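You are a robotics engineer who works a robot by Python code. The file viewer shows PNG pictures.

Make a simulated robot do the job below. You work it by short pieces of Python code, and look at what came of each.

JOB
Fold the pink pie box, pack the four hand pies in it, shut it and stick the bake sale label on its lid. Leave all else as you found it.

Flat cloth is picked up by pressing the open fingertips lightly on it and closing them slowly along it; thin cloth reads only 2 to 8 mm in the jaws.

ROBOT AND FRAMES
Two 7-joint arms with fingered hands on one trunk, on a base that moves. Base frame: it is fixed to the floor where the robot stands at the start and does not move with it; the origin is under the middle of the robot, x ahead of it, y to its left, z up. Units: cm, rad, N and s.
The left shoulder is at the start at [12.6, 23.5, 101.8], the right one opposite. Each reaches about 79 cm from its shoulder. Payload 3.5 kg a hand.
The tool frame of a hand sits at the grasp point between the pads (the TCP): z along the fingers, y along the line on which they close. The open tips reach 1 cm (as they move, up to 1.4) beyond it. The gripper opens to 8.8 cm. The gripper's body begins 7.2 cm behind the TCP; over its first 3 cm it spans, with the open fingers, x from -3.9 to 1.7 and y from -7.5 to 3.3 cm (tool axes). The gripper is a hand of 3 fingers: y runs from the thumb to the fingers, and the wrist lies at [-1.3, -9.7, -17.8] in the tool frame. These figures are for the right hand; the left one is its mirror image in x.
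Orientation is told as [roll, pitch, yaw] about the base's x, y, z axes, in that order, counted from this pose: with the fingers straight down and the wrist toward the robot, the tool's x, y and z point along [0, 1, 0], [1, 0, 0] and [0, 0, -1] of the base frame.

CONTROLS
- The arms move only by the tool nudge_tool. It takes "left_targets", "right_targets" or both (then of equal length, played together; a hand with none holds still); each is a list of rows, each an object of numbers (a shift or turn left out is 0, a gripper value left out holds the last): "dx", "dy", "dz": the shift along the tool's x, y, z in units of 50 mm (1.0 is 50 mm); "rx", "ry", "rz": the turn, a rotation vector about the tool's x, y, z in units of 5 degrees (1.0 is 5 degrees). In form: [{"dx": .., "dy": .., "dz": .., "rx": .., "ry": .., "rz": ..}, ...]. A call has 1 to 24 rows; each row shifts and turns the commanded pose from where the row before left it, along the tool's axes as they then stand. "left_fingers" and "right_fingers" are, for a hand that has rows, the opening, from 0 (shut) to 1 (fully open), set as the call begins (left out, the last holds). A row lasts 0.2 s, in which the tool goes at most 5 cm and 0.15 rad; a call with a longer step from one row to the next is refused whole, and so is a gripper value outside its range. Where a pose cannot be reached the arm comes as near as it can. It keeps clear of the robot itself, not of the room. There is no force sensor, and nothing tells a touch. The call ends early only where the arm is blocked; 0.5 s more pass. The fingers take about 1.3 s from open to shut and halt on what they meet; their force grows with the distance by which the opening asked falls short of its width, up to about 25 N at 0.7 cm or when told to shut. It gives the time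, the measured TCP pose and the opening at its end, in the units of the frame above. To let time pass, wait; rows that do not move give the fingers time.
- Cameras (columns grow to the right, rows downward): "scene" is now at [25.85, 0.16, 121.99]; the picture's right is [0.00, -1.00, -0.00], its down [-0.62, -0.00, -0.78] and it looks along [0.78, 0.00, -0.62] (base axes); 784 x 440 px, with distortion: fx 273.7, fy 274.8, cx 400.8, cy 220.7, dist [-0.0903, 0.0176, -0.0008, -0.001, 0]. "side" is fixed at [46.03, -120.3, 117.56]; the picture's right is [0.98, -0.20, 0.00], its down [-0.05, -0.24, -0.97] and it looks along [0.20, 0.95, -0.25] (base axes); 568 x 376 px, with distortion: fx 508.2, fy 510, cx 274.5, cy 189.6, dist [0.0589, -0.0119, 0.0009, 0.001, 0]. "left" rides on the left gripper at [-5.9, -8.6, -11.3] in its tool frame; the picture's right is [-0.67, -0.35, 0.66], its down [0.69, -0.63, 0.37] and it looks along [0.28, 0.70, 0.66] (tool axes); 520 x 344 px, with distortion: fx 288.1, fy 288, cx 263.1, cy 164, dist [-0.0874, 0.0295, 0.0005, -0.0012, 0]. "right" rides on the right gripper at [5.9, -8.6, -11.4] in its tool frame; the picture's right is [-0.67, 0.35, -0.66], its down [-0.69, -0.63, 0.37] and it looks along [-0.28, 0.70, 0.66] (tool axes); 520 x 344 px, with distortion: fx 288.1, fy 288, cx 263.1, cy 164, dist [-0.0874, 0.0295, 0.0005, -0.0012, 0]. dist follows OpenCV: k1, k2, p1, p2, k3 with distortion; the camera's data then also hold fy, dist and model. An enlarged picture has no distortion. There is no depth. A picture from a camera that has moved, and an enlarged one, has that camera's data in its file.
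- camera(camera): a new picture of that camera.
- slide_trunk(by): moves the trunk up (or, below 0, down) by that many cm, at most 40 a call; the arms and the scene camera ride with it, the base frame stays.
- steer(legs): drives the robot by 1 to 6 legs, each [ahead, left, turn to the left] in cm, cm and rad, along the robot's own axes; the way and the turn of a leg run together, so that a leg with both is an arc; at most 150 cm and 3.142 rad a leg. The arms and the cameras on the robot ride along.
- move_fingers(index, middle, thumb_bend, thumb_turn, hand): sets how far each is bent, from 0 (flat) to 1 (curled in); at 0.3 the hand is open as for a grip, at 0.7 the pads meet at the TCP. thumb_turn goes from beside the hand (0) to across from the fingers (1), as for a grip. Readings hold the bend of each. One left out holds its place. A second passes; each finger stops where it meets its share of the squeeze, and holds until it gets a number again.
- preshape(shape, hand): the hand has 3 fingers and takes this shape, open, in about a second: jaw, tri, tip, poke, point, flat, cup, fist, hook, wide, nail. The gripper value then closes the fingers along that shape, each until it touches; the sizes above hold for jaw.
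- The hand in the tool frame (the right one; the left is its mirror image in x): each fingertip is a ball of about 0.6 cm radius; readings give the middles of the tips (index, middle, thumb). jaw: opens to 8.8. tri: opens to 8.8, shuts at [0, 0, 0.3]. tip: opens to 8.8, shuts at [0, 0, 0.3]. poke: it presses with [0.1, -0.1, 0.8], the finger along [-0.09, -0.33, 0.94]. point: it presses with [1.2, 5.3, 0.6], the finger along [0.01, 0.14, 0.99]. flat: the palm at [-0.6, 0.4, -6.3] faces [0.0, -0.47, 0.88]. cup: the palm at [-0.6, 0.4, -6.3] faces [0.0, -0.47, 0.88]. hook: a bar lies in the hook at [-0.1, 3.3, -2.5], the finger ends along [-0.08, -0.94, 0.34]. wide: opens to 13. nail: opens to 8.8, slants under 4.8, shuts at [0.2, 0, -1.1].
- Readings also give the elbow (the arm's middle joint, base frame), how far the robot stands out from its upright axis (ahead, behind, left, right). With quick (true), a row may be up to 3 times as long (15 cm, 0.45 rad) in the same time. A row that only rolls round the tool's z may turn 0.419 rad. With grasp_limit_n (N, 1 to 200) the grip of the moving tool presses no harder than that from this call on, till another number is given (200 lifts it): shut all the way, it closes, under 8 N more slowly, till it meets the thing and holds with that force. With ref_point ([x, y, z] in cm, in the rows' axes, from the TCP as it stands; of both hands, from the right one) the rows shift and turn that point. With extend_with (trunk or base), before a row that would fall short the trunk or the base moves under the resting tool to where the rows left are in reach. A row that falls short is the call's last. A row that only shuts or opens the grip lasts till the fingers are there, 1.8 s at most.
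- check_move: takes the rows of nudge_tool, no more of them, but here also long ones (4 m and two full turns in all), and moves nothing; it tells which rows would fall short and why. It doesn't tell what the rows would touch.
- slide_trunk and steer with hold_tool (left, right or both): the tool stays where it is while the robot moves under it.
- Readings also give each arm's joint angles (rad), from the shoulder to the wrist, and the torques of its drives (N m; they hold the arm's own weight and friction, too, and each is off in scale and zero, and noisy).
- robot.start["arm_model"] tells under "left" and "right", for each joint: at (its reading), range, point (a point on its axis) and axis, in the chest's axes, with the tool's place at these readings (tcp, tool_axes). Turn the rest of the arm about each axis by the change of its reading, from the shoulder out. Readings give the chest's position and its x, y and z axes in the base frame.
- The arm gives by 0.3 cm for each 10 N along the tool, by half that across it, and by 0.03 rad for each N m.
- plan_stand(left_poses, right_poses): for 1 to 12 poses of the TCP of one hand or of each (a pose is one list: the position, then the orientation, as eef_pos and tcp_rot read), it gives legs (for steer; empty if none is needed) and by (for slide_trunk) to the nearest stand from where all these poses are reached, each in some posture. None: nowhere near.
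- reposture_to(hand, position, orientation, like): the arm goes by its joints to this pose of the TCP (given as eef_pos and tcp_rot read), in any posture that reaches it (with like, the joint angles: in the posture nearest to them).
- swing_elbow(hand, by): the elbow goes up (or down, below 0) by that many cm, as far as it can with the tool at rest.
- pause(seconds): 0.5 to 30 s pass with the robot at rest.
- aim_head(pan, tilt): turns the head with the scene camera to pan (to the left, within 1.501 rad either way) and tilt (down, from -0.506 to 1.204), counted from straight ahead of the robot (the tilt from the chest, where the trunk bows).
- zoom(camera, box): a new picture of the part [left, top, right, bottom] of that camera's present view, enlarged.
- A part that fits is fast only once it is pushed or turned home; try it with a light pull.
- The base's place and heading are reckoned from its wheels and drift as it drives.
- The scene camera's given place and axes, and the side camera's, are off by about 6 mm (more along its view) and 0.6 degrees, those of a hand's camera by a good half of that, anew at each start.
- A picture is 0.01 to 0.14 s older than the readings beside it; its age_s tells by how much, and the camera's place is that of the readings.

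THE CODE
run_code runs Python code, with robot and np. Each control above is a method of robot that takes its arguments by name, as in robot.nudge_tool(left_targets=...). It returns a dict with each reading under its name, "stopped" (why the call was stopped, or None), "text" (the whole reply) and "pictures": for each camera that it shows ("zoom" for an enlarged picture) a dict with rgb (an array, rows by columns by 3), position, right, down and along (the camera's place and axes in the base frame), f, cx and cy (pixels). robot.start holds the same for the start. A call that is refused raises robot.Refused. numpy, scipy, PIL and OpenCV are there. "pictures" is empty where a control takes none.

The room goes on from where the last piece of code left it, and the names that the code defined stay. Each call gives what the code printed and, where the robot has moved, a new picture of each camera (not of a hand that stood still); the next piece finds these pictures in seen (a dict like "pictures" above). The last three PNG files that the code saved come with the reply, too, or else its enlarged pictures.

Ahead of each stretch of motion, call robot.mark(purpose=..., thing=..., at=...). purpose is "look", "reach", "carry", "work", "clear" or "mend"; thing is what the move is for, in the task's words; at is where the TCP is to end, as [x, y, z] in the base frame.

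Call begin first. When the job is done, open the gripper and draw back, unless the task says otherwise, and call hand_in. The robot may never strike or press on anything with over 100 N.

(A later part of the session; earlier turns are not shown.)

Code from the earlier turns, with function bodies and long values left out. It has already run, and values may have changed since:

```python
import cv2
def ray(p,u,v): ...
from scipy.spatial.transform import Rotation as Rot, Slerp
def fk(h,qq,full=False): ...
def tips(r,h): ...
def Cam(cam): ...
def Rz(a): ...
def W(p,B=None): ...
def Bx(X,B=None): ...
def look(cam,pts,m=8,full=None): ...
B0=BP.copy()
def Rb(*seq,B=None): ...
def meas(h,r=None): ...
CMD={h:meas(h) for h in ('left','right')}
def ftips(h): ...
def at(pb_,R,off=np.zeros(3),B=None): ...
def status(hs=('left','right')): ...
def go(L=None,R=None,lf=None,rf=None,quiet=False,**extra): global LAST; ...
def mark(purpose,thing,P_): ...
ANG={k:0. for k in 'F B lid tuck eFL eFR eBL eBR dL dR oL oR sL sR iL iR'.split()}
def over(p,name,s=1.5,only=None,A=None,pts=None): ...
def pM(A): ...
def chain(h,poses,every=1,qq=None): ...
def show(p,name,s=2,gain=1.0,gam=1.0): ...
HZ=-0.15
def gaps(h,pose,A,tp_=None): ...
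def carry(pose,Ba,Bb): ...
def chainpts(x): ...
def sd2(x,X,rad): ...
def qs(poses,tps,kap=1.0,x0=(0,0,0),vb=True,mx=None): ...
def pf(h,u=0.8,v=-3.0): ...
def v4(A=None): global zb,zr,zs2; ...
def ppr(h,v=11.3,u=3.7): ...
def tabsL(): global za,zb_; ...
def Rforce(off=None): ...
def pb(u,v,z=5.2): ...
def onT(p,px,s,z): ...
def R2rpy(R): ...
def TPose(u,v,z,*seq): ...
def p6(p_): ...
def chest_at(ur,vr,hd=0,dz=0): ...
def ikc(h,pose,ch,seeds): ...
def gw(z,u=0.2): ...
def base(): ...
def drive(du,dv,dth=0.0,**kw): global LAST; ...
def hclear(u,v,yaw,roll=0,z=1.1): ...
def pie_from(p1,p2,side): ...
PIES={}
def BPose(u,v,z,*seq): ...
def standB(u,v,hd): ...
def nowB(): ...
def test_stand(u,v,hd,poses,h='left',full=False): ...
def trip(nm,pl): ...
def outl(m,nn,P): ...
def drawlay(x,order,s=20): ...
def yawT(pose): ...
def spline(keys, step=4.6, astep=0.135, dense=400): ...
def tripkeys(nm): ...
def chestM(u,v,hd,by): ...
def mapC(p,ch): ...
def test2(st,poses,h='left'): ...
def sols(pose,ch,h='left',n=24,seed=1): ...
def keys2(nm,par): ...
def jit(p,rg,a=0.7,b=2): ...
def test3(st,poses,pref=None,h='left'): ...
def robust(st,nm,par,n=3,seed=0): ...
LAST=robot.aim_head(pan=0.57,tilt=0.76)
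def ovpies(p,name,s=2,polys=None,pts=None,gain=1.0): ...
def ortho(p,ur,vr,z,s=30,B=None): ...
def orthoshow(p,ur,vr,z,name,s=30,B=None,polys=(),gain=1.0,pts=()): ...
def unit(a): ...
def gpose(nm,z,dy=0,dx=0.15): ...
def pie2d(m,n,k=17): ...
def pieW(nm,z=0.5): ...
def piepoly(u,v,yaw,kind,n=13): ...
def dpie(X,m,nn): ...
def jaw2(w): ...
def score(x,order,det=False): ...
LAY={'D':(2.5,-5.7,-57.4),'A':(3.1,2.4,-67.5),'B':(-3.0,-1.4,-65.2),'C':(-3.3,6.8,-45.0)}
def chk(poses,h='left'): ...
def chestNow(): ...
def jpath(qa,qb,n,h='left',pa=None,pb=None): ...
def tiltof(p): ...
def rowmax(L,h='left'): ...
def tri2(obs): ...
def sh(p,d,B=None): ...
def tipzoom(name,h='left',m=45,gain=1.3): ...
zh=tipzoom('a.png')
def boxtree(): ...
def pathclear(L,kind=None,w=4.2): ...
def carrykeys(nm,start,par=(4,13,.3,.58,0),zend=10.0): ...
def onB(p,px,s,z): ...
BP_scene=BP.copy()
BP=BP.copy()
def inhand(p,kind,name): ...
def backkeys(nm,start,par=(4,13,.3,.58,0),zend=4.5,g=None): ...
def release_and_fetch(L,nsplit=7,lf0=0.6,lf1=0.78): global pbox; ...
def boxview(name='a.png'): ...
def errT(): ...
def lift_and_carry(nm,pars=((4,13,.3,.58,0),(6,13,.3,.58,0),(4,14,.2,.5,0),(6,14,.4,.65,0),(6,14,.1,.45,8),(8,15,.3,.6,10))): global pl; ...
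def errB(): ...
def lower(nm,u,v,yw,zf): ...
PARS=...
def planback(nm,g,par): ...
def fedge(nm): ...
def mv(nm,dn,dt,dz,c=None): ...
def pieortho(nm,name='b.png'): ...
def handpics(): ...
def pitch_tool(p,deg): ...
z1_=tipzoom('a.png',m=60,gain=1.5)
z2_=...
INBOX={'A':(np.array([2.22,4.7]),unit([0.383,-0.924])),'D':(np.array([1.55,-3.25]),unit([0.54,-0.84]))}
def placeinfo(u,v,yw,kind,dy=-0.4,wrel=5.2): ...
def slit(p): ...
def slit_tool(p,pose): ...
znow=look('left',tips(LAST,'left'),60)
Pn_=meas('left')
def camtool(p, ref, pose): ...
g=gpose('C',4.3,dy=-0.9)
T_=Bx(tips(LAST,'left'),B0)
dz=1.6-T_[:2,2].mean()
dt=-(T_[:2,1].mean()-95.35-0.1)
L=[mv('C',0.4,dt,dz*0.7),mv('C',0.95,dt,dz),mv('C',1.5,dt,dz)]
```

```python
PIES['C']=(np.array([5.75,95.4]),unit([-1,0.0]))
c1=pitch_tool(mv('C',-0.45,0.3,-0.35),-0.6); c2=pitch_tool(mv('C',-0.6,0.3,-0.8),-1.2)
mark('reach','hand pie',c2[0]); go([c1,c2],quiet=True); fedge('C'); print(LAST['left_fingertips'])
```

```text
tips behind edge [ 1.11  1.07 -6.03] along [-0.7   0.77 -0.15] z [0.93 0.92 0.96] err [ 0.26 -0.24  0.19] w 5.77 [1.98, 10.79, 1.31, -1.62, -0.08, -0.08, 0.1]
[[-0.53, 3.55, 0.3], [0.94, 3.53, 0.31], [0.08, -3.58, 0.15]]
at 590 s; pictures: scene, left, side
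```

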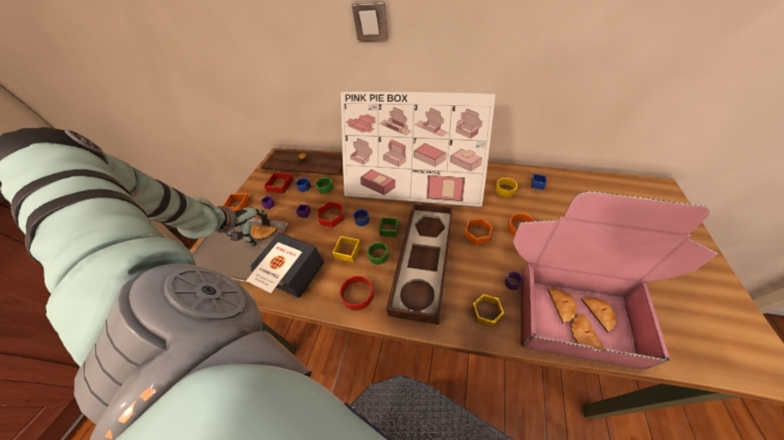

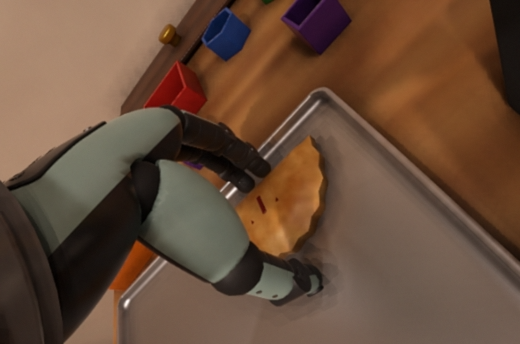

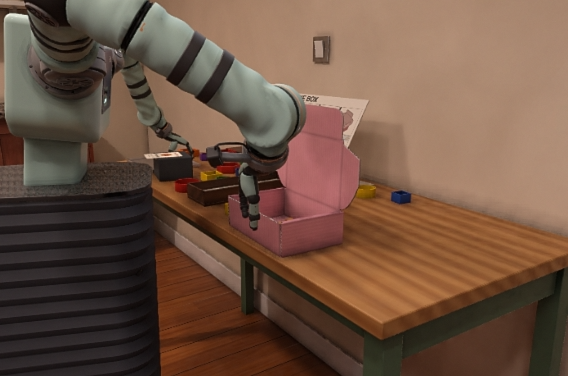

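```python
g_=CMD['left']; go([g_]*4,lf=0.3,quiet=True,grasp_limit_n=6); fedge('C')
def watch(lab):
    z_=look('left',W(np.array([0,0,0.]),np.r_[meas('left')[0],0])[None],90); print(lab,LAST['time'],LAST['left_width'],LAST['left_fingertips'],slit_tool(z_,meas('left'))); return z_
w0_=watch('closed')
if 3.7<LAST['left_width']<4.5:
    g0=CMD['left']; mark('carry','hand pie',BPose(*LAY['C'][:2],1.2)[0]); go([sh(g0,[0,0,z]) for z in (0.7,1.8)],quiet=True); w1_=watch('lifted')
    LAST=robot.pause(seconds=2.5); w2_=watch('later')
    show(w0_,'a.png',1.5,1.2); show(w2_,'b.png',1.5,1.2)
```

```text
tips behind edge [-0.1   0.02 -5.57] along [-0.51  0.83 -0.13] z [0.92 0.99 1.03] err [ 0.21 -0.12  0.32] w 3.98 [1.34, 9.8, 1.27, -1.89, 0.06, 0.0, 0.02]
closed 591.7 3.98 [[-0.47, 2.39, 0.41], [0.87, 2.52, 0.35], [-0.02, -3.07, 0.23]] [(243, [0.01, -0.43]), (20, [-0.9, -0.93]), (12, [0.92, -0.89])]
lifted 592.5 3.94 [[-0.47, 2.39, 0.41], [0.93, 2.62, 0.43], [0.03, -3.05, 0.23]] [(248, [0.1, -0.25]), (20, [-0.83, -0.73]), (11, [1.02, -0.72])]
later 595.0 3.94 [[-0.47, 2.39, 0.41], [0.93, 2.62, 0.43], [0.03, -3.05, 0.23]] [(248, [0.1, -0.25]), (20, [-0.83, -0.73]), (10, [1.03, -0.72])]
at 595 s; pictures: scene, left, side, a.png, b.png
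```

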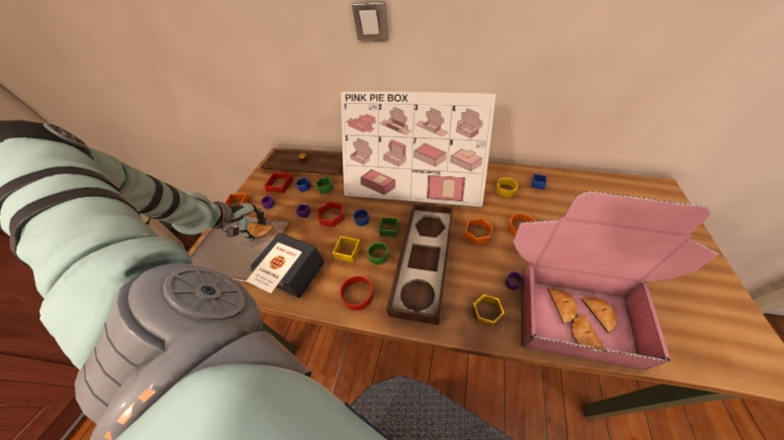

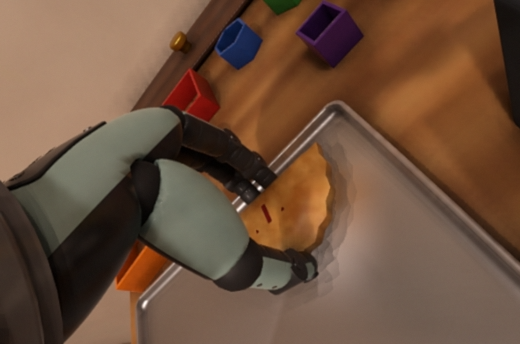

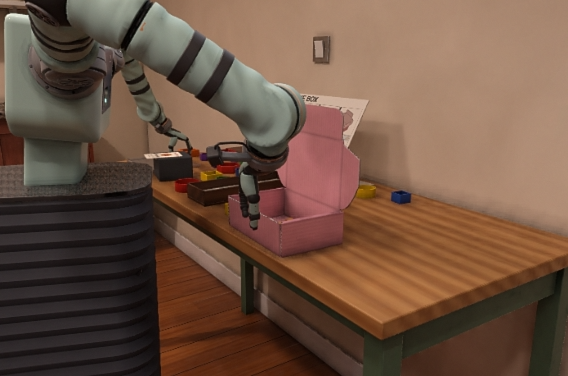

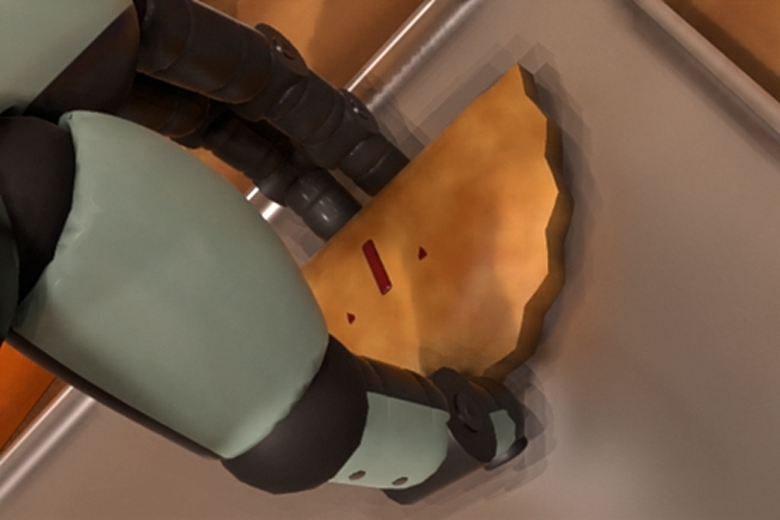

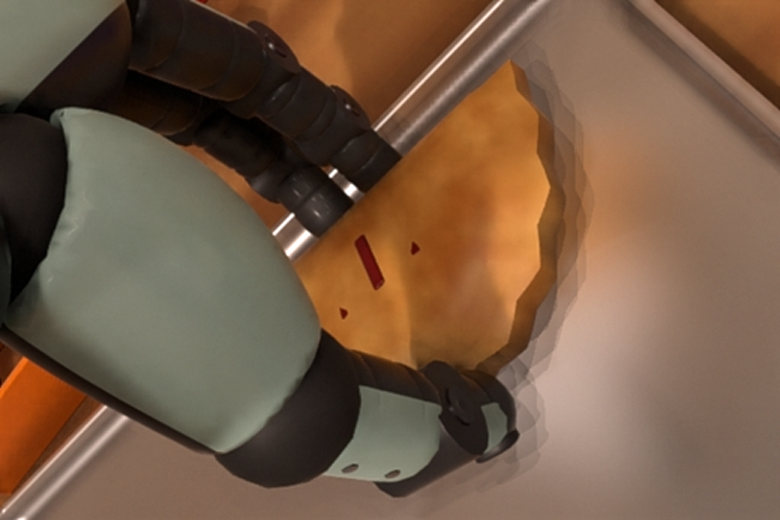

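```python
INBOX['D']=(np.array([1.6,-3.4]),unit([0.56,-0.83])); INBOX['B']=piepoly(-3.14-0.19,-1.31+0.35,-62,'B')[:2]
for t_ in [(-3.3,6.8,-45),(-3.1,6.8,-45),(-3.2,6.9,-48),(-3.2,6.9,-42),(-3.0,6.9,-55)]: print(t_,placeinfo(*t_,'C',dy=-0.25))
LAY['C']=(-3.25,6.8,-45); u,v,yw=LAY['C']
c=CMD['left']; k=carrykeys('C',c,(4,12,.3,.58,0)); k[1]=TPose(2.6,93.5,9.0,'z',0); k[2]=TPose(3.5,82,11.3,'z',-10); k[3]=TPose(4,52,10.5,'z',-28); k[4]=BPose(-1.5,19,10.3,'z',-41); k[-2]=BPose(-2.6,10,10.0,'z',-44); k[-1]=BPose(-2.8,6.6,8.5,'z',yw)
LC=spline(k,step=3.1,astep=0.09); print(len(LC),chk(LC[:24]),chk(LC[1::2]+[LC[-1],BPose(u,v,1.2,'z',yw)]),pathclear(LC,'C'))
qq=chain('left',LC,3)
```

```text
(-3.3, 6.8, -45) ({'A': (1.77, 0.32), 'D': (8.43, 7.38), 'B': (1.34, 2.05)}, 'umin', -6.09, 'vmax', 9.81, 'hand', 0.85)
(-3.1, 6.8, -45) ({'A': (1.63, 0.25), 'D': (8.32, 7.27), 'B': (1.27, 2.09)}, 'umin', -5.89, 'vmax', 9.81, 'hand', 0.86)
(-3.2, 6.9, -48) ({'A': (1.84, 0.34), 'D': (8.64, 7.4), 'B': (1.54, 2.05)}, 'umin', -6.05, 'vmax', 9.86, 'hand', 0.62)
(-3.2, 6.9, -42) ({'A': (1.69, 0.42), 'D': (8.28, 7.42), 'B': (1.26, 2.29)}, 'umin', -5.96, 'vmax', 9.97, 'hand', 0.82)
(-3.0, 6.9, -55) ({'A': (1.86, 0.22), 'D': (8.99, 7.32), 'B': (1.84, 1.83)}, 'umin', -5.97, 'vmax', 9.75, 'hand', 0.34)
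28 ok ok [(23, 3.2, 'pie'), (24, 2.2, 'pie'), (25, 2.2, 'pie'), (26, 1.8, 'thumb'), (27, 1.3, 'pie')]
0 [ 0.76  1.98 -1.82  1.6   1.13  0.26  0.78] 0.0 0.0
3 [ 0.71  2.14 -1.59  1.87  0.94  0.07  1.01] 0.0 0.0
6 [ 0.99  2.12 -1.67  2.08  0.82 -0.21  1.18] 0.0 0.0
9 [ 1.08  1.98 -1.62  2.2   0.79 -0.48  1.36] 0.0 0.0
12 [ 1.16  1.77 -1.56  2.25  0.84 -0.74  1.49] 0.0 0.0
15 [ 1.23  1.53 -1.52  2.29  0.89 -0.98  1.62] 0.0 0.0
18 [ 1.28  1.29 -1.51  2.34  0.92 -1.23  1.78] 0.0 0.0
21 [ 1.34  1.01 -1.52  2.33  0.99 -1.45  1.93] 0.0 0.0
24 [ 1.41  0.71 -1.51  2.17  1.07 -1.54  1.98] 0.0 0.0
27 [ 1.45  0.43 -1.5   1.86  1.07 -1.47  1.88] 0.0 0.0
at 595 s; pictures: scene, side
```

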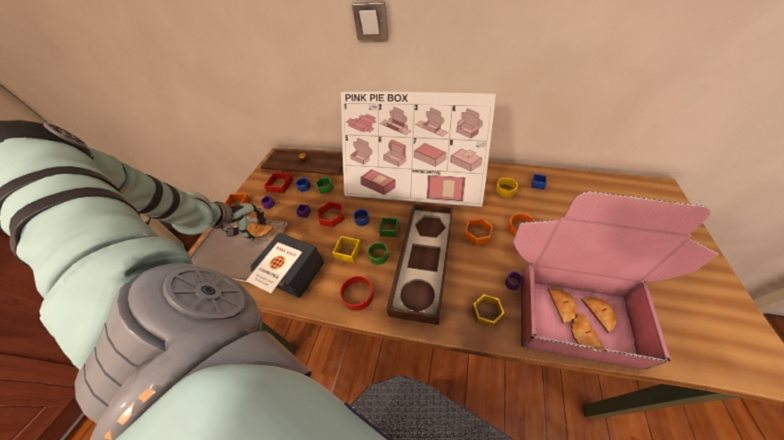

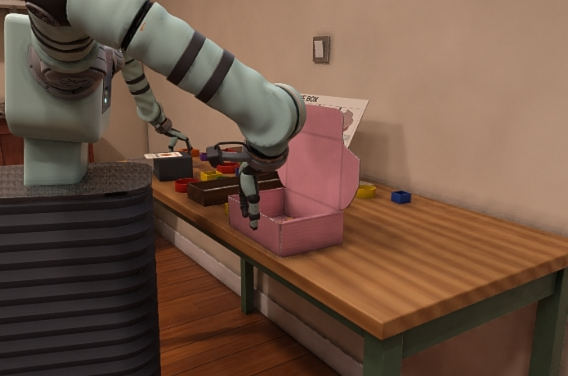

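```python
go(LC[:12],quiet=True); w3_=watch('mid'); print(np.round(LAST['left_joint angles'],2))
ft=ftips('left')
if abs(LAST['left_width']-3.94)<0.12 and ft[2,2]>0.08 and chk(LC[12:])=='ok':
    go(LC[12:],quiet=True); w4_=watch('box'); status(('left',))
    pl=Cam('left'); inhand(pl,'C','a.png')
```

```text
mid 598.0 3.94 [[-0.4, 2.35, 0.36], [0.93, 2.47, 0.36], [0.03, -3.05, 0.23]] [(226, [0.21, -0.2]), (20, [-0.7, -0.72]), (9, [1.16, -0.67])]
[ 1.16  1.85 -1.59  2.25  0.82 -0.66  1.46]
box 602.3 3.99 [[-0.69, 2.37, 0.45], [0.97, 2.48, 0.24], [-0.05, -3.02, 0.27]] [(254, [0.2, -0.1]), (17, [-0.73, -0.6]), (14, [1.13, -0.55])]
left tcp [-2.96  6.59  8.47] err [-0.16 -0.01 -0.03] [-0.1  0.  -0.1] w 3.99 bend [0.53, 0.53, 0.5, 1.0]
   tips [[-1.77, 4.42, 8.02], [-0.52, 5.52, 8.23], [-5.12, 8.69, 8.2]] tq [12.22, 3.38, 6.0, 1.03, -0.4, -0.08, 0.1] q [1.45, 0.44, -1.51, 1.88, 1.06, -1.48, 1.9] elb [ 2. 40. 33.]
at 602 s; pictures: scene, left, side, a.png
```

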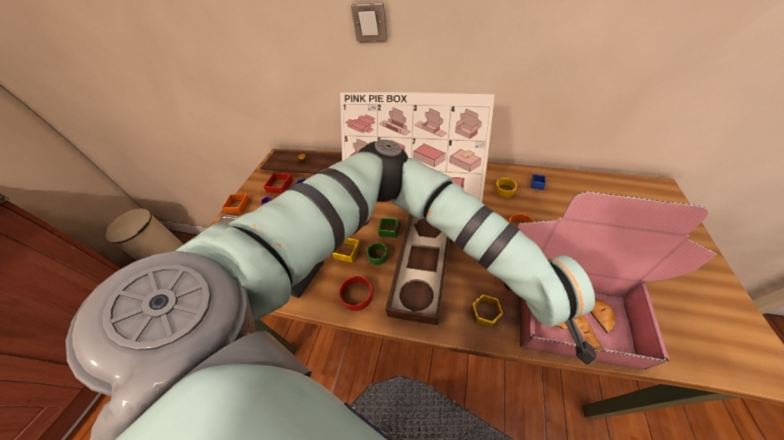

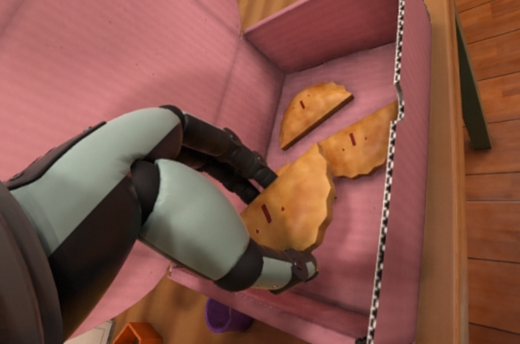

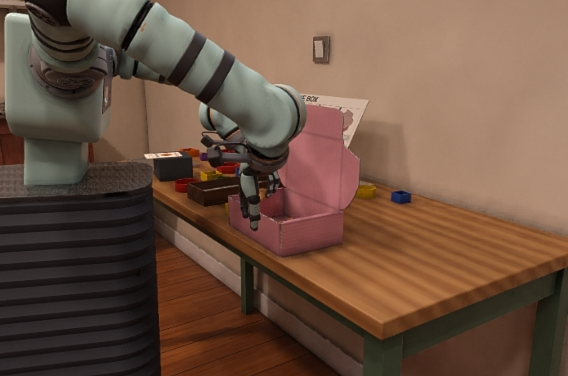

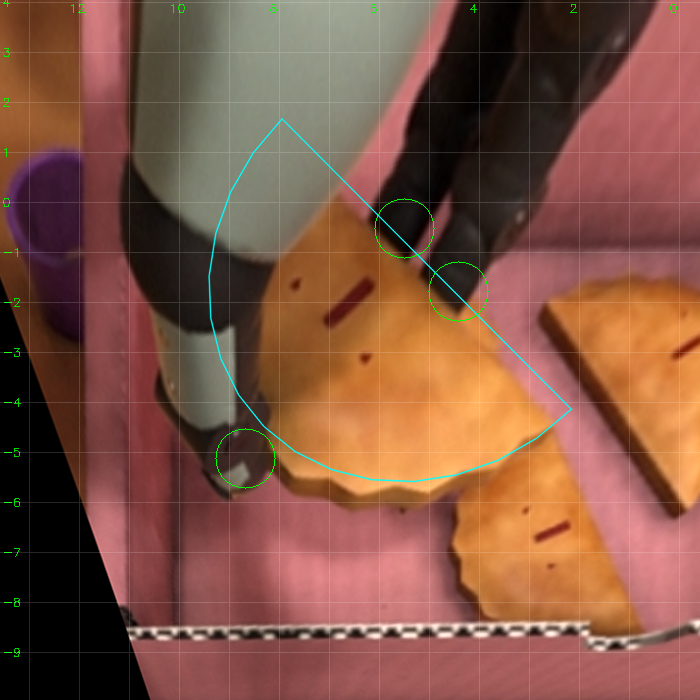

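```python
lower('C',-3.2,6.6,-45,1.15); watch('down');
```

```text
ok [(0, 1.4, 'pie'), (1, 1.1, 'thumb')]
[ 0.07 -0.13 -0.01]
left tcp [-3.27  6.54  1.22] err [-0.02 -0.15  0.07] [-0.1  0.  -0.1] w 3.98 bend [0.54, 0.53, 0.51, 1.0]
   tips [[-1.82, 4.42, 0.83], [-0.83, 5.47, 0.98], [-5.32, 8.66, 1.04]] tq [11.53, 2.65, 5.43, 1.57, -0.38, -0.11, 0.12] q [1.32, 0.37, -1.6, 1.76, 0.87, -1.37, 1.89] elb [ 1. 40. 28.]
down 604.0 3.98 [[-0.47, 2.52, 0.39], [0.97, 2.48, 0.24], [0.04, -2.95, 0.18]] []
at 604 s; pictures: scene, left, side, a.png
```

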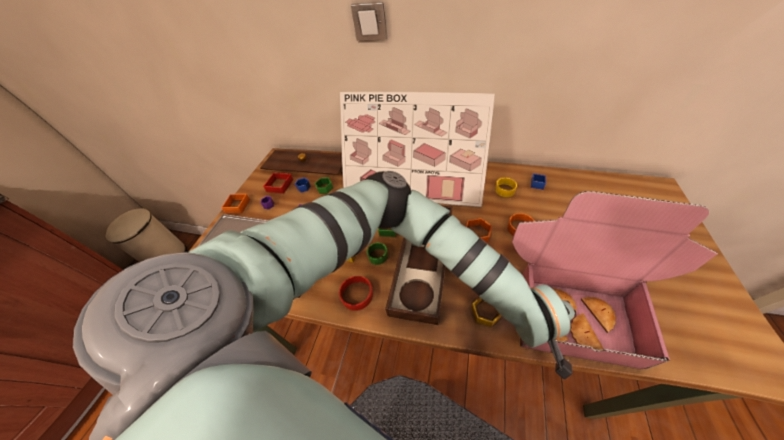

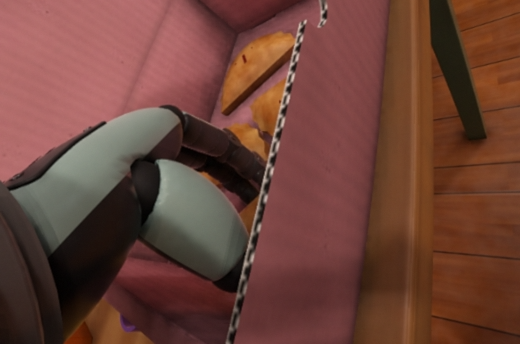

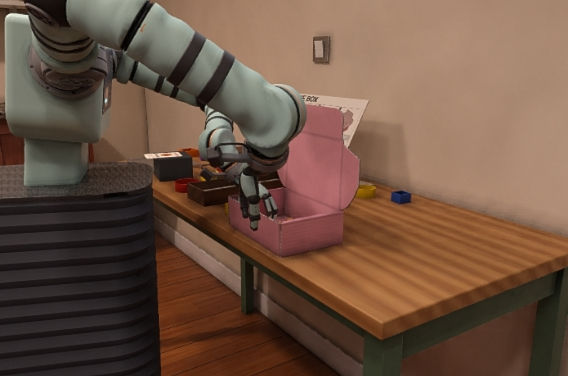

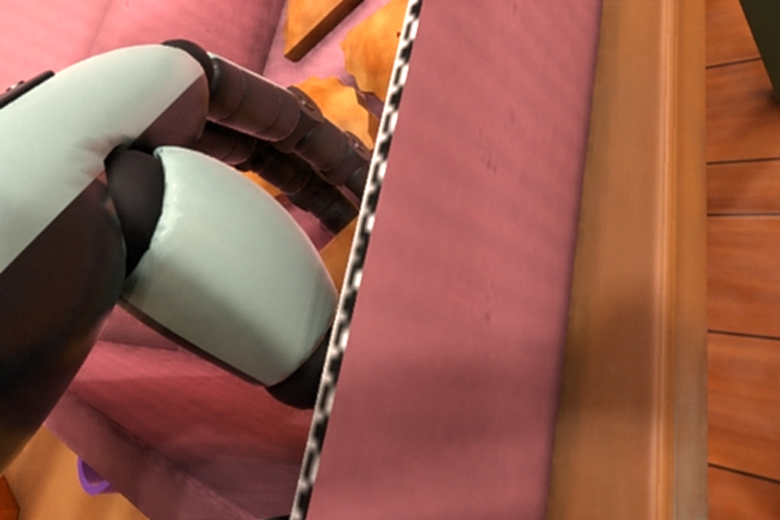

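```python
c=CMD['left']; L=[c,c,sh(c,[0,0,1.3]),BPose(-3.1,6.5,5.5,'z',-45),BPose(-3.4,7.0,9.5,'z',-47),BPose(-4.5,10,12.5,'z',-52),BPose(-5.5,14,14,'z',-58)]
print(chk(L),pathclear(L,None,5.2))
mark('clear','hand pie',L[-1][0]); go(L,lf=0.59,quiet=True); status(('left',)); zb=boxview()
zc_=look('scene',W(np.array([[26,37,0],[26,73,0],[33,73,27],[33,37,27]]),B0),12); show(zc_,'b.png',1.5)
```

```text
ok [(0, 0.9, 'thumb'), (1, 0.9, 'thumb'), (2, 0.8, 'thumb'), (3, 1.0, 'thumb'), (4, 1.4, 'thumb'), (5, 2.4, 'thumb')]
left tcp [-5.5  13.79 14.17] err [-0.   -0.21  0.17] [-0.2 -0.4 -0.1] w 5.27 bend [0.46, 0.46, 0.46, 1.0]
   tips [[-4.24, 10.86, 13.82], [-3.1, 11.5, 13.89], [-7.26, 16.63, 13.86]] tq [11.79, 3.05, 5.29, 0.36, -0.34, 0.0, 0.07] q [1.51, 0.73, -1.47, 2.26, 1.14, -1.42, 1.74] elb [ 4. 48. 38.]
at 607 s; pictures: scene, left, side, a.png, b.png
```

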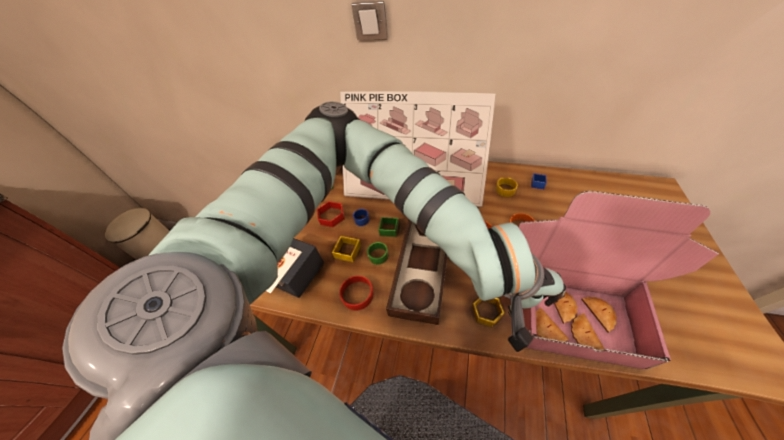

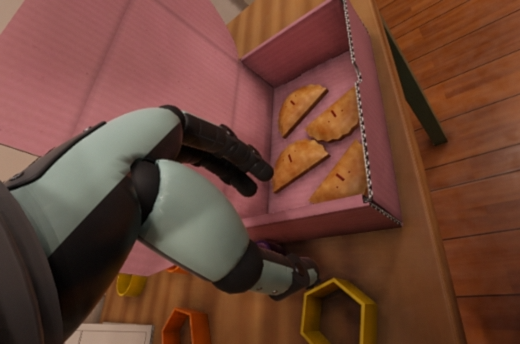

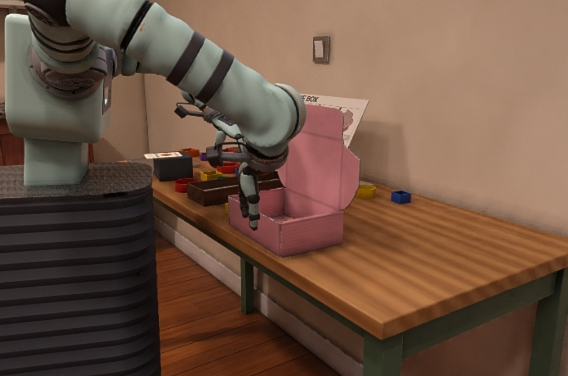

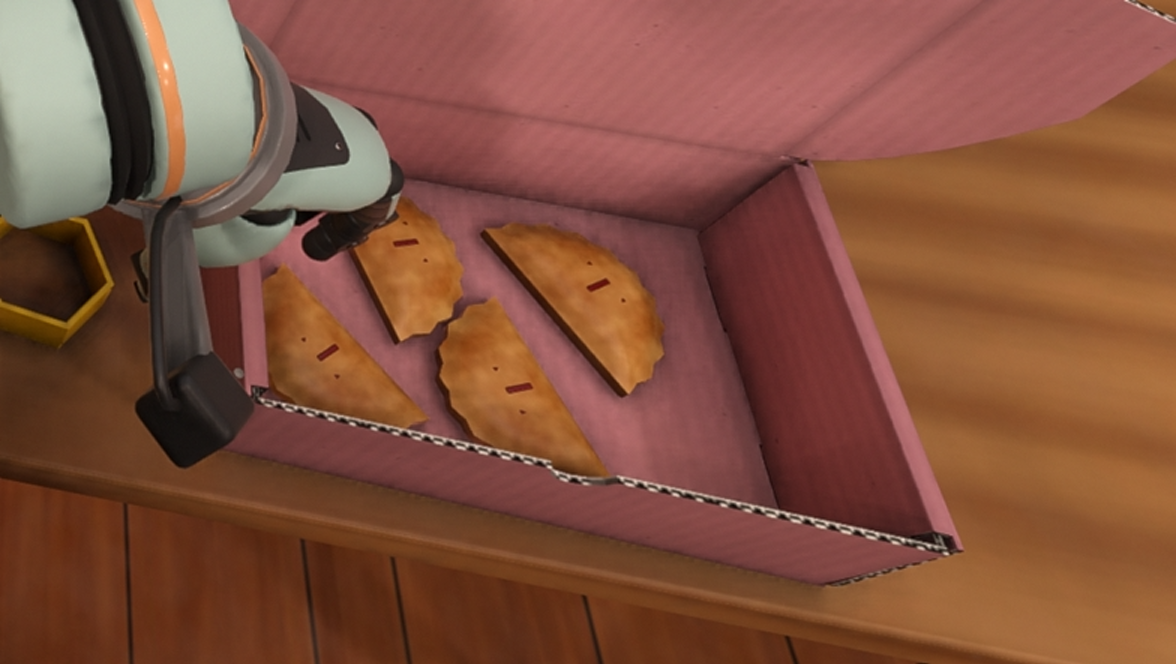

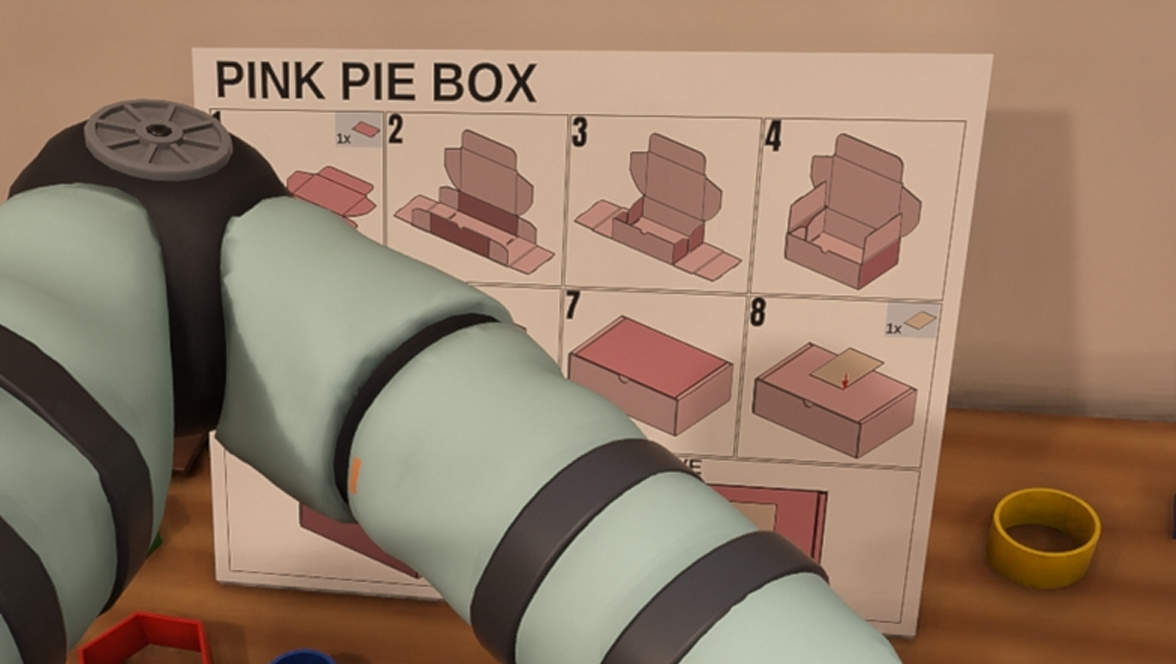

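```python
pl=Cam('left'); zl_=look('left',W(np.array([[u,v,0] for u in(-8,8) for v in(-11,12)])),6)
wall=[W(np.array([[7.47,10.95,0.65],[7.47,-10.95,0.65],[-7.47,-10.95,0.65],[-7.47,10.95,0.65]]))]
orthoshow(zl_,(-9,9),(-13,13),0.65,'a.png',35,B=BP,gain=1.5,polys=wall+[W(np.c_[piepoly(-3.27-0.3,6.54+0.3,-45,'C')[2],np.full(13,.65)])])
```

```text
at 607 s; pictures: a.png
```

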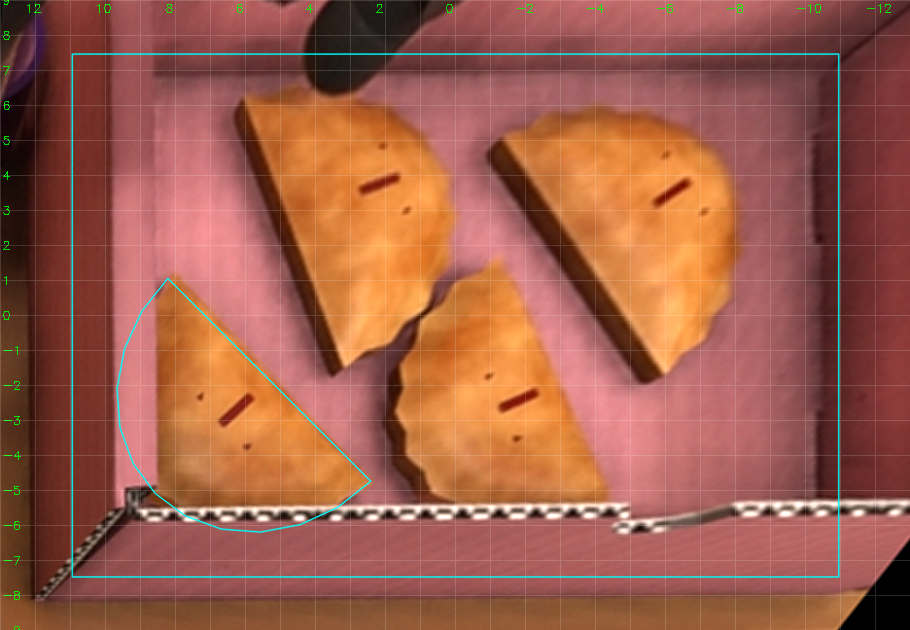

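```python
print(HZ)
def AL(psi=0,th=0,tau=0,thR=None): return dict(ANG,lid=psi,dL=th,dR=th if thR is None else thR,tuck=tau)
def lidpt(pn,A,x,y,z): return (pM(A)[pn]@np.array([x,y,z,1.]))[:3]
WF=2.4
def idxoff(h,w=WF): return jaw2(w)[0]*([-1,1,1] if h=='left' else [1,1,1])
def flappose(h,th,psi,s=7.0,d=5.2,gap=0.0,p=40,yaw=90):
    g=1 if h=='left' else -1
    c=lidpt('dL' if g>0 else 'dR',AL(psi,th),14.72+s,g*(10.72+d),-0.88-gap)
    return at(c,Rb('y',-p,'z',-g*yaw),idxoff(h))
def tuckR(p,beta=0): return Rb('y',-p)@Rot.from_euler('y',beta,degrees=True).as_matrix()
def pinchpose(psi,tau,r=5.3,p=70,beta=0,v=0): return at(lidpt('tuck',AL(psi,90,tau),29.6+r,v,-0.15),tuckR(p,beta),[0,0,0.3])
print(Rz(-BP[3])@tuckR(70,30)[:,2])
KB={h:[flappose(h,0,0,d=9,gap=1.5),flappose(h,0,0),flappose(h,45,5),flappose(h,95,10,d=4.8),flappose(h,97,46,d=4.5)] for h in ('left','right')}
for h in KB:
    print(h,[Bx(k[0]).round(1).tolist() for k in KB[h]])
    for k,A in zip(KB[h],[AL(0,0),AL(0,0),AL(5,45),AL(10,95),AL(46,97)]): print('   ',gaps(h,k,A,jaw2(WF)*([-1,1,1] if h=='left' else 1)))
for su,sv in [(-55,12),(-55,20),(-52,18),(-58,14),(-52,25)]:
    ch=chestM(su,sv,0,0); print(su,sv)
    for h,q0 in (('left',[1.5,0.9,-1.8,1.3,1.0,-1.4,1.2]),('right',LAST['right_joint angles'])):
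        qq=q0; out=[]
        ks=KB[h]+([pinchpose(40,0,beta=20),pinchpose(45,75,beta=20)] if h=='right' else [])
        for k in ks:
            qq,e1,e2=ikc(h,k,ch,[qq]); out.append((round(e1,1),qq.round(1).tolist()))
        print('  ',h,out[0],out[1],out[4],out[5:])
```

```text
-0.15
[ 0.814  0.5   -0.296]
left [[10.5, 21.3, 13.0], [9.0, 17.5, 13.0], [4.5, 16.5, 12.8], [2.2, 12.6, 12.1], [-0.0, 12.5, 7.7]]
    {}
    {'index/dL': -0.1}
    {'index/dL': 0.33, 'middle/dL': 1.29}
    {'middle/dL': 0.22, 'index/dL': 0.32}
    {'middle/lid': 0.05, 'middle/dL': 0.19, 'index/dL': 0.33, 'thumb/sL': 1.25}
right [[10.5, -21.3, 13.0], [9.0, -17.5, 13.0], [4.5, -16.5, 12.8], [2.2, -12.6, 12.1], [-0.0, -12.5, 7.7]]
    {}
    {'index/dR': -0.1}
    {'index/dR': 0.33, 'middle/dR': 1.29}
    {'middle/dR': 0.22, 'index/dR': 0.32}
    {'middle/lid': 0.05, 'middle/dR': 0.19, 'index/dR': 0.33, 'thumb/sR': 1.25}
-55 12
   left (0.8, [1.3, 0.6, -1.6, 0.2, -0.6, 2.1, 0.5]) (0.0, [1.3, 0.7, -1.5, 0.6, -0.5, 1.8, 0.6]) (0.0, [1.1, 1.0, -1.5, 1.3, -0.3, 1.2, 0.7]) []
   right (0.0, [1.3, 0.8, -1.7, 0.6, -0.3, 1.7, 0.6]) (0.0, [1.3, 0.9, -1.7, 0.9, -0.2, 1.4, 0.7]) (0.0, [1.2, 1.0, -1.6, 1.4, -0.1, 1.0, 0.7]) [(0.0, [0.5, 0.4, -1.0, 2.2, 1.6, 1.2, -2.0]), (0.0, [0.4, 0.4, -1.2, 2.0, 1.3, 1.3, -1.8])]
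-55 20
   left (0.0, [1.4, 0.6, -1.8, 0.4, -0.2, 1.8, 0.6]) (0.0, [1.4, 0.7, -1.8, 0.8, -0.1, 1.5, 0.7]) (0.0, [1.3, 0.8, -1.8, 1.3, 0.0, 1.0, 0.6]) []
   right (0.7, [1.2, 0.7, -1.5, 0.2, -0.7, 2.1, 0.4]) (0.0, [1.2, 0.9, -1.4, 0.6, -0.6, 1.8, 0.6]) (0.0, [1.0, 1.1, -1.4, 1.3, -0.4, 1.2, 0.7]) [(0.0, [0.4, 0.7, -1.0, 2.3, 1.7, 1.2, -1.9]), (0.0, [0.3, 0.7, -1.1, 2.2, 1.3, 1.2, -1.6])]
-52 18
   left (0.0, [1.4, 0.8, -1.8, 0.8, -0.2, 1.6, 0.6]) (0.0, [1.4, 0.9, -1.8, 1.0, -0.1, 1.4, 0.7]) (0.0, [1.3, 0.9, -1.7, 1.5, 0.0, 1.0, 0.6]) []
   right (0.0, [1.3, 0.9, -1.7, 0.7, -0.4, 1.8, 0.5]) (0.0, [1.3, 1.0, -1.7, 1.0, -0.2, 1.5, 0.6]) (0.0, [1.2, 1.1, -1.7, 1.5, -0.1, 1.1, 0.6]) [(0.0, [0.5, 0.7, -1.2, 2.4, 1.5, 1.4, -2.0]), (0.0, [0.4, 0.7, -1.3, 2.2, 1.3, 1.5, -1.8])]
-58 14
   left (1.9, [1.3, 0.6, -1.6, 0.2, -0.6, 1.9, 0.6]) (0.7, [1.3, 0.5, -1.6, 0.2, -0.6, 1.9, 0.6]) (0.0, [1.2, 0.9, -1.5, 1.1, -0.3, 1.3, 0.7]) []
   right (1.0, [1.3, 0.6, -1.5, 0.2, -0.7, 2.0, 0.6]) (0.0, [1.3, 0.7, -1.4, 0.4, -0.6, 1.8, 0.7]) (0.0, [1.1, 0.9, -1.4, 1.2, -0.4, 1.2, 0.8]) [(0.0, [0.0, -0.1, -0.5, 2.1, -0.8, -0.3, 0.8]), (0.0, [-0.0, 0.0, -0.6, 2.0, -1.8, -0.4, 2.0])]
-52 25
   left (0.0, [1.5, 0.7, -1.9, 0.9, -0.0, 1.4, 0.7]) (0.0, [1.5, 0.7, -1.8, 1.1, 0.0, 1.2, 0.7]) (0.0, [1.3, 0.8, -1.8, 1.5, 0.2, 0.8, 0.6]) []
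   right (0.5, [1.2, 0.8, -1.8, 0.2, -0.6, 2.3, 0.2]) (0.0, [1.3, 1.0, -1.7, 0.7, -0.4, 1.9, 0.5]) (0.0, [1.2, 1.2, -1.7, 1.3, -0.2, 1.4, 0.5]) [(0.0, [0.3, 0.9, -0.9, 2.5, 1.6, 1.2, -1.8]), (0.0, [0.2, 0.8, -1.1, 2.3, 1.3, 1.2, -1.5])]
at 607 s; pictures: none, as the robot has not moved
```

```python
def stoppose(v=2.0,z=5.5,gap=0.0,p=25,yaw=-80): return at([7.62+0.2+0.6+gap,v,z],Rb('y',-p,'z',yaw),idxoff('left'))
def jpathC(h,qa,qb,n,ch,pa=None,pb=None):
    cp,cR=ch[0],Rot.from_matrix(ch[1]).as_matrix(); F=lambda q:(cp+cR@fk(h,q)[0],cR@Rot.from_matrix(fk(h,q)[1]).as_matrix())
    out=[]; fa,fb=F(qa),F(qb)
    for s in np.linspace(0,1,n+1)[1:]:
        P_,R=F(qa+(qb-qa)*s)
        if pb is not None:
            P_=P_+s*(pb[0]-fb[0]); R=Rot.from_rotvec(s*Rot.from_matrix(pb[1]@fb[1].T).as_rotvec()).as_matrix()@R
        out.append((P_,R))
    return out
def fmt(L): return str([(*Bx(p[0]).round(0),round(tiltof(p))) for p in L]).replace('np.float64','').replace('(','').replace('),',';').replace(')','')
for st in [(-54,16,0,0),(-55,16,0,-5),(-53,14,0,0)]:
    ch=chestM(*st); print(st)
    pre={h:flappose(h,0,0,d=9.5,gap=-3) for h in KB}
    qa=np.array(LAST['left_joint angles']); qb,e1,_=ikc('left',pre['left'],ch,[[1.5,0.8,-1.7,1.0,0.2,1.2,0.7]])
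    Lj=jpathC('left',qa,qb,6,ch,pb=pre['left']); print('  ',qb.round(2),fmt(Lj))
    print('   L',test2(st,Lj+KB['left']+[flappose('left',97,46,d=4.5,gap=3),stoppose(v=15,z=9,gap=2),stoppose()]))
    for beta,p in [(30,70),(45,70),(45,60)]:
        print('   R',beta,p,test2(st,[pre['right']]+KB['right']+[BPose(-9,-12,16,'y',-50,'z',70),pinchpose(40,0,r=10,p=p,beta=beta),pinchpose(40,0,p=p,beta=beta),pinchpose(45,75,p=p,beta=beta),at([-7.5,0,9],tuckR(35,beta*.7),[0,3,0.3])]))
print(gaps('left',stoppose(),AL(45,90),jaw2(WF)*[-1,1,1]))
```

```text
(-54, 16, 0, 0)
   [ 1.41  0.94 -1.88  0.97 -0.13  1.55  0.54] [-5.0, -1.0, 13.0, 11; 1.0, -1.0, 12.0, 21; 5.0, 2.0, 12.0, 29; 7.0, 7.0, 12.0, 35; 8.0, 14.0, 12.0, 38; 6.0, 22.0, 13.0, 40]
   L ok
   R 30 70 row 1: the arm would meet the robot's body; short by 13.5 cm and 1.082
   R 45 70 row 1: the arm would meet the robot's body; short by 13.5 cm and 1.082
   R 45 60 row 1: the arm would meet the robot's body; short by 13.5 cm and 1.082
(-55, 16, 0, -5)
   [ 1.58  1.11 -1.85  1.2  -0.13  1.45  0.66] [-6.0, -1.0, 6.0, 12; 0.0, -0.0, 7.0, 21; 5.0, 2.0, 8.0, 29; 7.0, 7.0, 10.0, 35; 7.0, 14.0, 11.0, 38; 6.0, 22.0, 13.0, 40]
   L ok
   R 30 70 row 1: the arm would meet the robot's body; short by 15.3 cm and 1.204
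   R 45 70 row 1: the arm would meet the robot's body; short by 15.3 cm and 1.204
   R 45 60 row 1: the arm would meet the robot's body; short by 15.3 cm and 1.204
(-53, 14, 0, 0)
   [ 1.39  0.99 -1.88  1.   -0.16  1.58  0.52] [-4.0, -3.0, 13.0, 11; 2.0, -2.0, 12.0, 21; 6.0, 1.0, 12.0, 29; 8.0, 6.0, 12.0, 34; 8.0, 14.0, 12.0, 38; 6.0, 22.0, 13.0, 40]
   L ok
   R 30 70 row 1: the arm would meet the robot's body; short by 12.9 cm and 1.134
   R 45 70 row 1: the arm would meet the robot's body; short by 12.9 cm and 1.134
   R 45 60 row 1: the arm would meet the robot's body; short by 12.9 cm and 1.134
{'thumb/lid': -0.49, 'thumb/B': -0.29, 'index/B': 0.21, 'index/lid': 1.16}
at 607 s; pictures: scene, side
```

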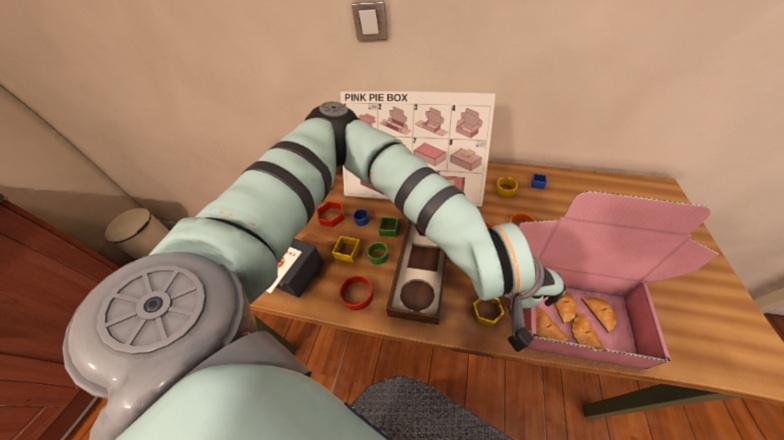

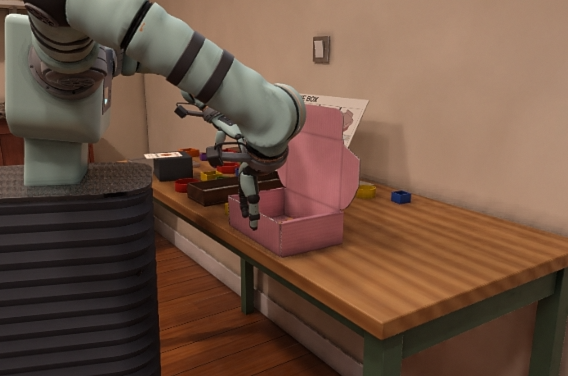

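```python
def stoppose(v=2.0,z=5.5,gap=0.0,p=25,yaw=-95): return at([7.62+0.2+0.6+gap,v,z],Rb('y',-p,'z',yaw),idxoff('left'))
print(gaps('left',stoppose(),AL(45,90),jaw2(WF)*[-1,1,1]))
for st in [(-54,16,0,0),(-55,16,0,-5)]:
    ch=chestM(*st); print(st)
    pre={h:flappose(h,0,0,d=9.5,gap=-3) for h in KB}
    tail=KB['left']+[flappose('left',97,46,d=4.5,gap=3),stoppose(v=15,z=9,gap=2),stoppose()]
    for via in [[],[BPose(-4,20,14,'z',-75)],[BPose(-4,20,14,'y',-20,'z',-60)],[BPose(-4,20,14,'y',-30,'z',-50)],[BPose(-4,20,12,'y',-25,'z',-70)]]:
        print('   L',test2(st,via+[pre['left']]+tail))
    for beta,p in [(30,70),(45,70),(45,60)]:
        print('   R',beta,p,test2(st,[pre['right']]+KB['right']+[BPose(-9,-12,16,'y',-50,'z',70),pinchpose(40,0,r=10,p=p,beta=beta),pinchpose(40,0,p=p,beta=beta),pinchpose(45,75,p=p,beta=beta),at([-7.5,0,9],tuckR(35,beta*.7),[0,3,0.3])],h='right'))
```

```text
{'index/B': 0.17, 'thumb/B': 1.01, 'thumb/lid': 1.04, 'index/lid': 1.1}
(-54, 16, 0, 0)
   L ok
   L ok
   L ok
   L ok
   L ok
   R 30 70 ok
   R 45 70 ok
   R 45 60 ok
(-55, 16, 0, -5)
   L ok
   L ok
   L ok
   L ok
   L ok
   R 30 70 row 8: joint 4; short by 10.0 cm and 0.559
   R 45 70 row 8: joint 4; short by 5.3 cm and 0.244
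   R 45 60 row 8: joint 4; short by 7.3 cm and 0.349
at 607 s; pictures: scene, side
```

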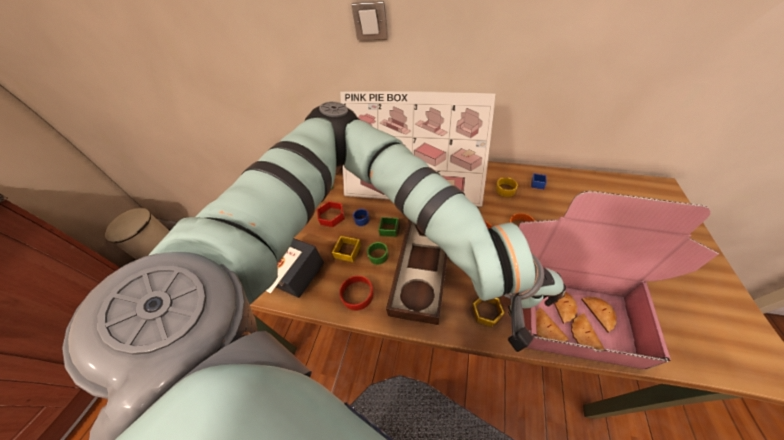

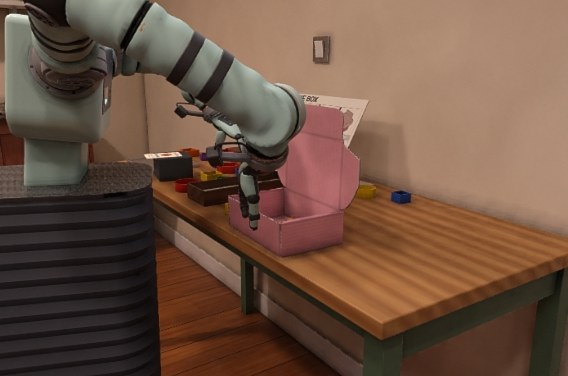

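```python
b0=base(); p0=Bx(np.r_[b0[:2],0],B0); Bc=standB(-54,16,0)
mark('reach','pie box lid',carry(CMD['left'],nowB(),Bc)[0])
drive(-54-p0[0],16-p0[1],B0[3]-b0[2])
LAST=robot.aim_head(pan=-0.05,tilt=0.62)
for h in CMD: CMD[h]=meas(h)
status()
BPh=BP.copy(); BP=BP_scene.copy()
zb=look('scene',W(np.array([[u,v,z] for u in(-8,8) for v in(-17,17) for z in (0,8)]+[[8,-10,29],[8,10,29]])),6); over(zb,'a.png',2,only=['F','B','lid','tuck','dL','dR','oL','oR'])
```

```text
leg [ -3.86 -26.58   0.35] now [-54.1  16.4] -0.9 None 609.0
left tcp [-10.69   0.87  14.16] err [0. 0. 0.] [0. 0. 0.] w 5.27 bend [0.46, 0.46, 0.46, 1.0]
   tips [[-8.52, -1.47, 13.8], [-7.66, -0.49, 13.86], [-13.29, 2.96, 13.86]] tq [11.33, 3.49, 5.37, 0.45, -0.3, -0.07, 0.12] q [1.51, 0.73, -1.47, 2.26, 1.14, -1.42, 1.74] elb [-13.  36.  37.]
right tcp [-12.7  -41.92  14.34] err [0. 0. 0.] [0. 0. 0.] w 3.56 bend [0.54, 0.53, 0.54, 1.0]
   tips [[-13.21, -39.49, 14.17], [-11.82, -39.38, 14.18], [-12.52, -44.52, 13.96]] tq [3.9, 0.56, 4.03, -1.38, 0.31, 0.25, -0.05] q [1.72, 1.87, -2.15, 1.71, -0.88, 1.32, 0.82] elb [-36. -50.  47.]
at 610 s; pictures: scene, right, left, side, a.png
```

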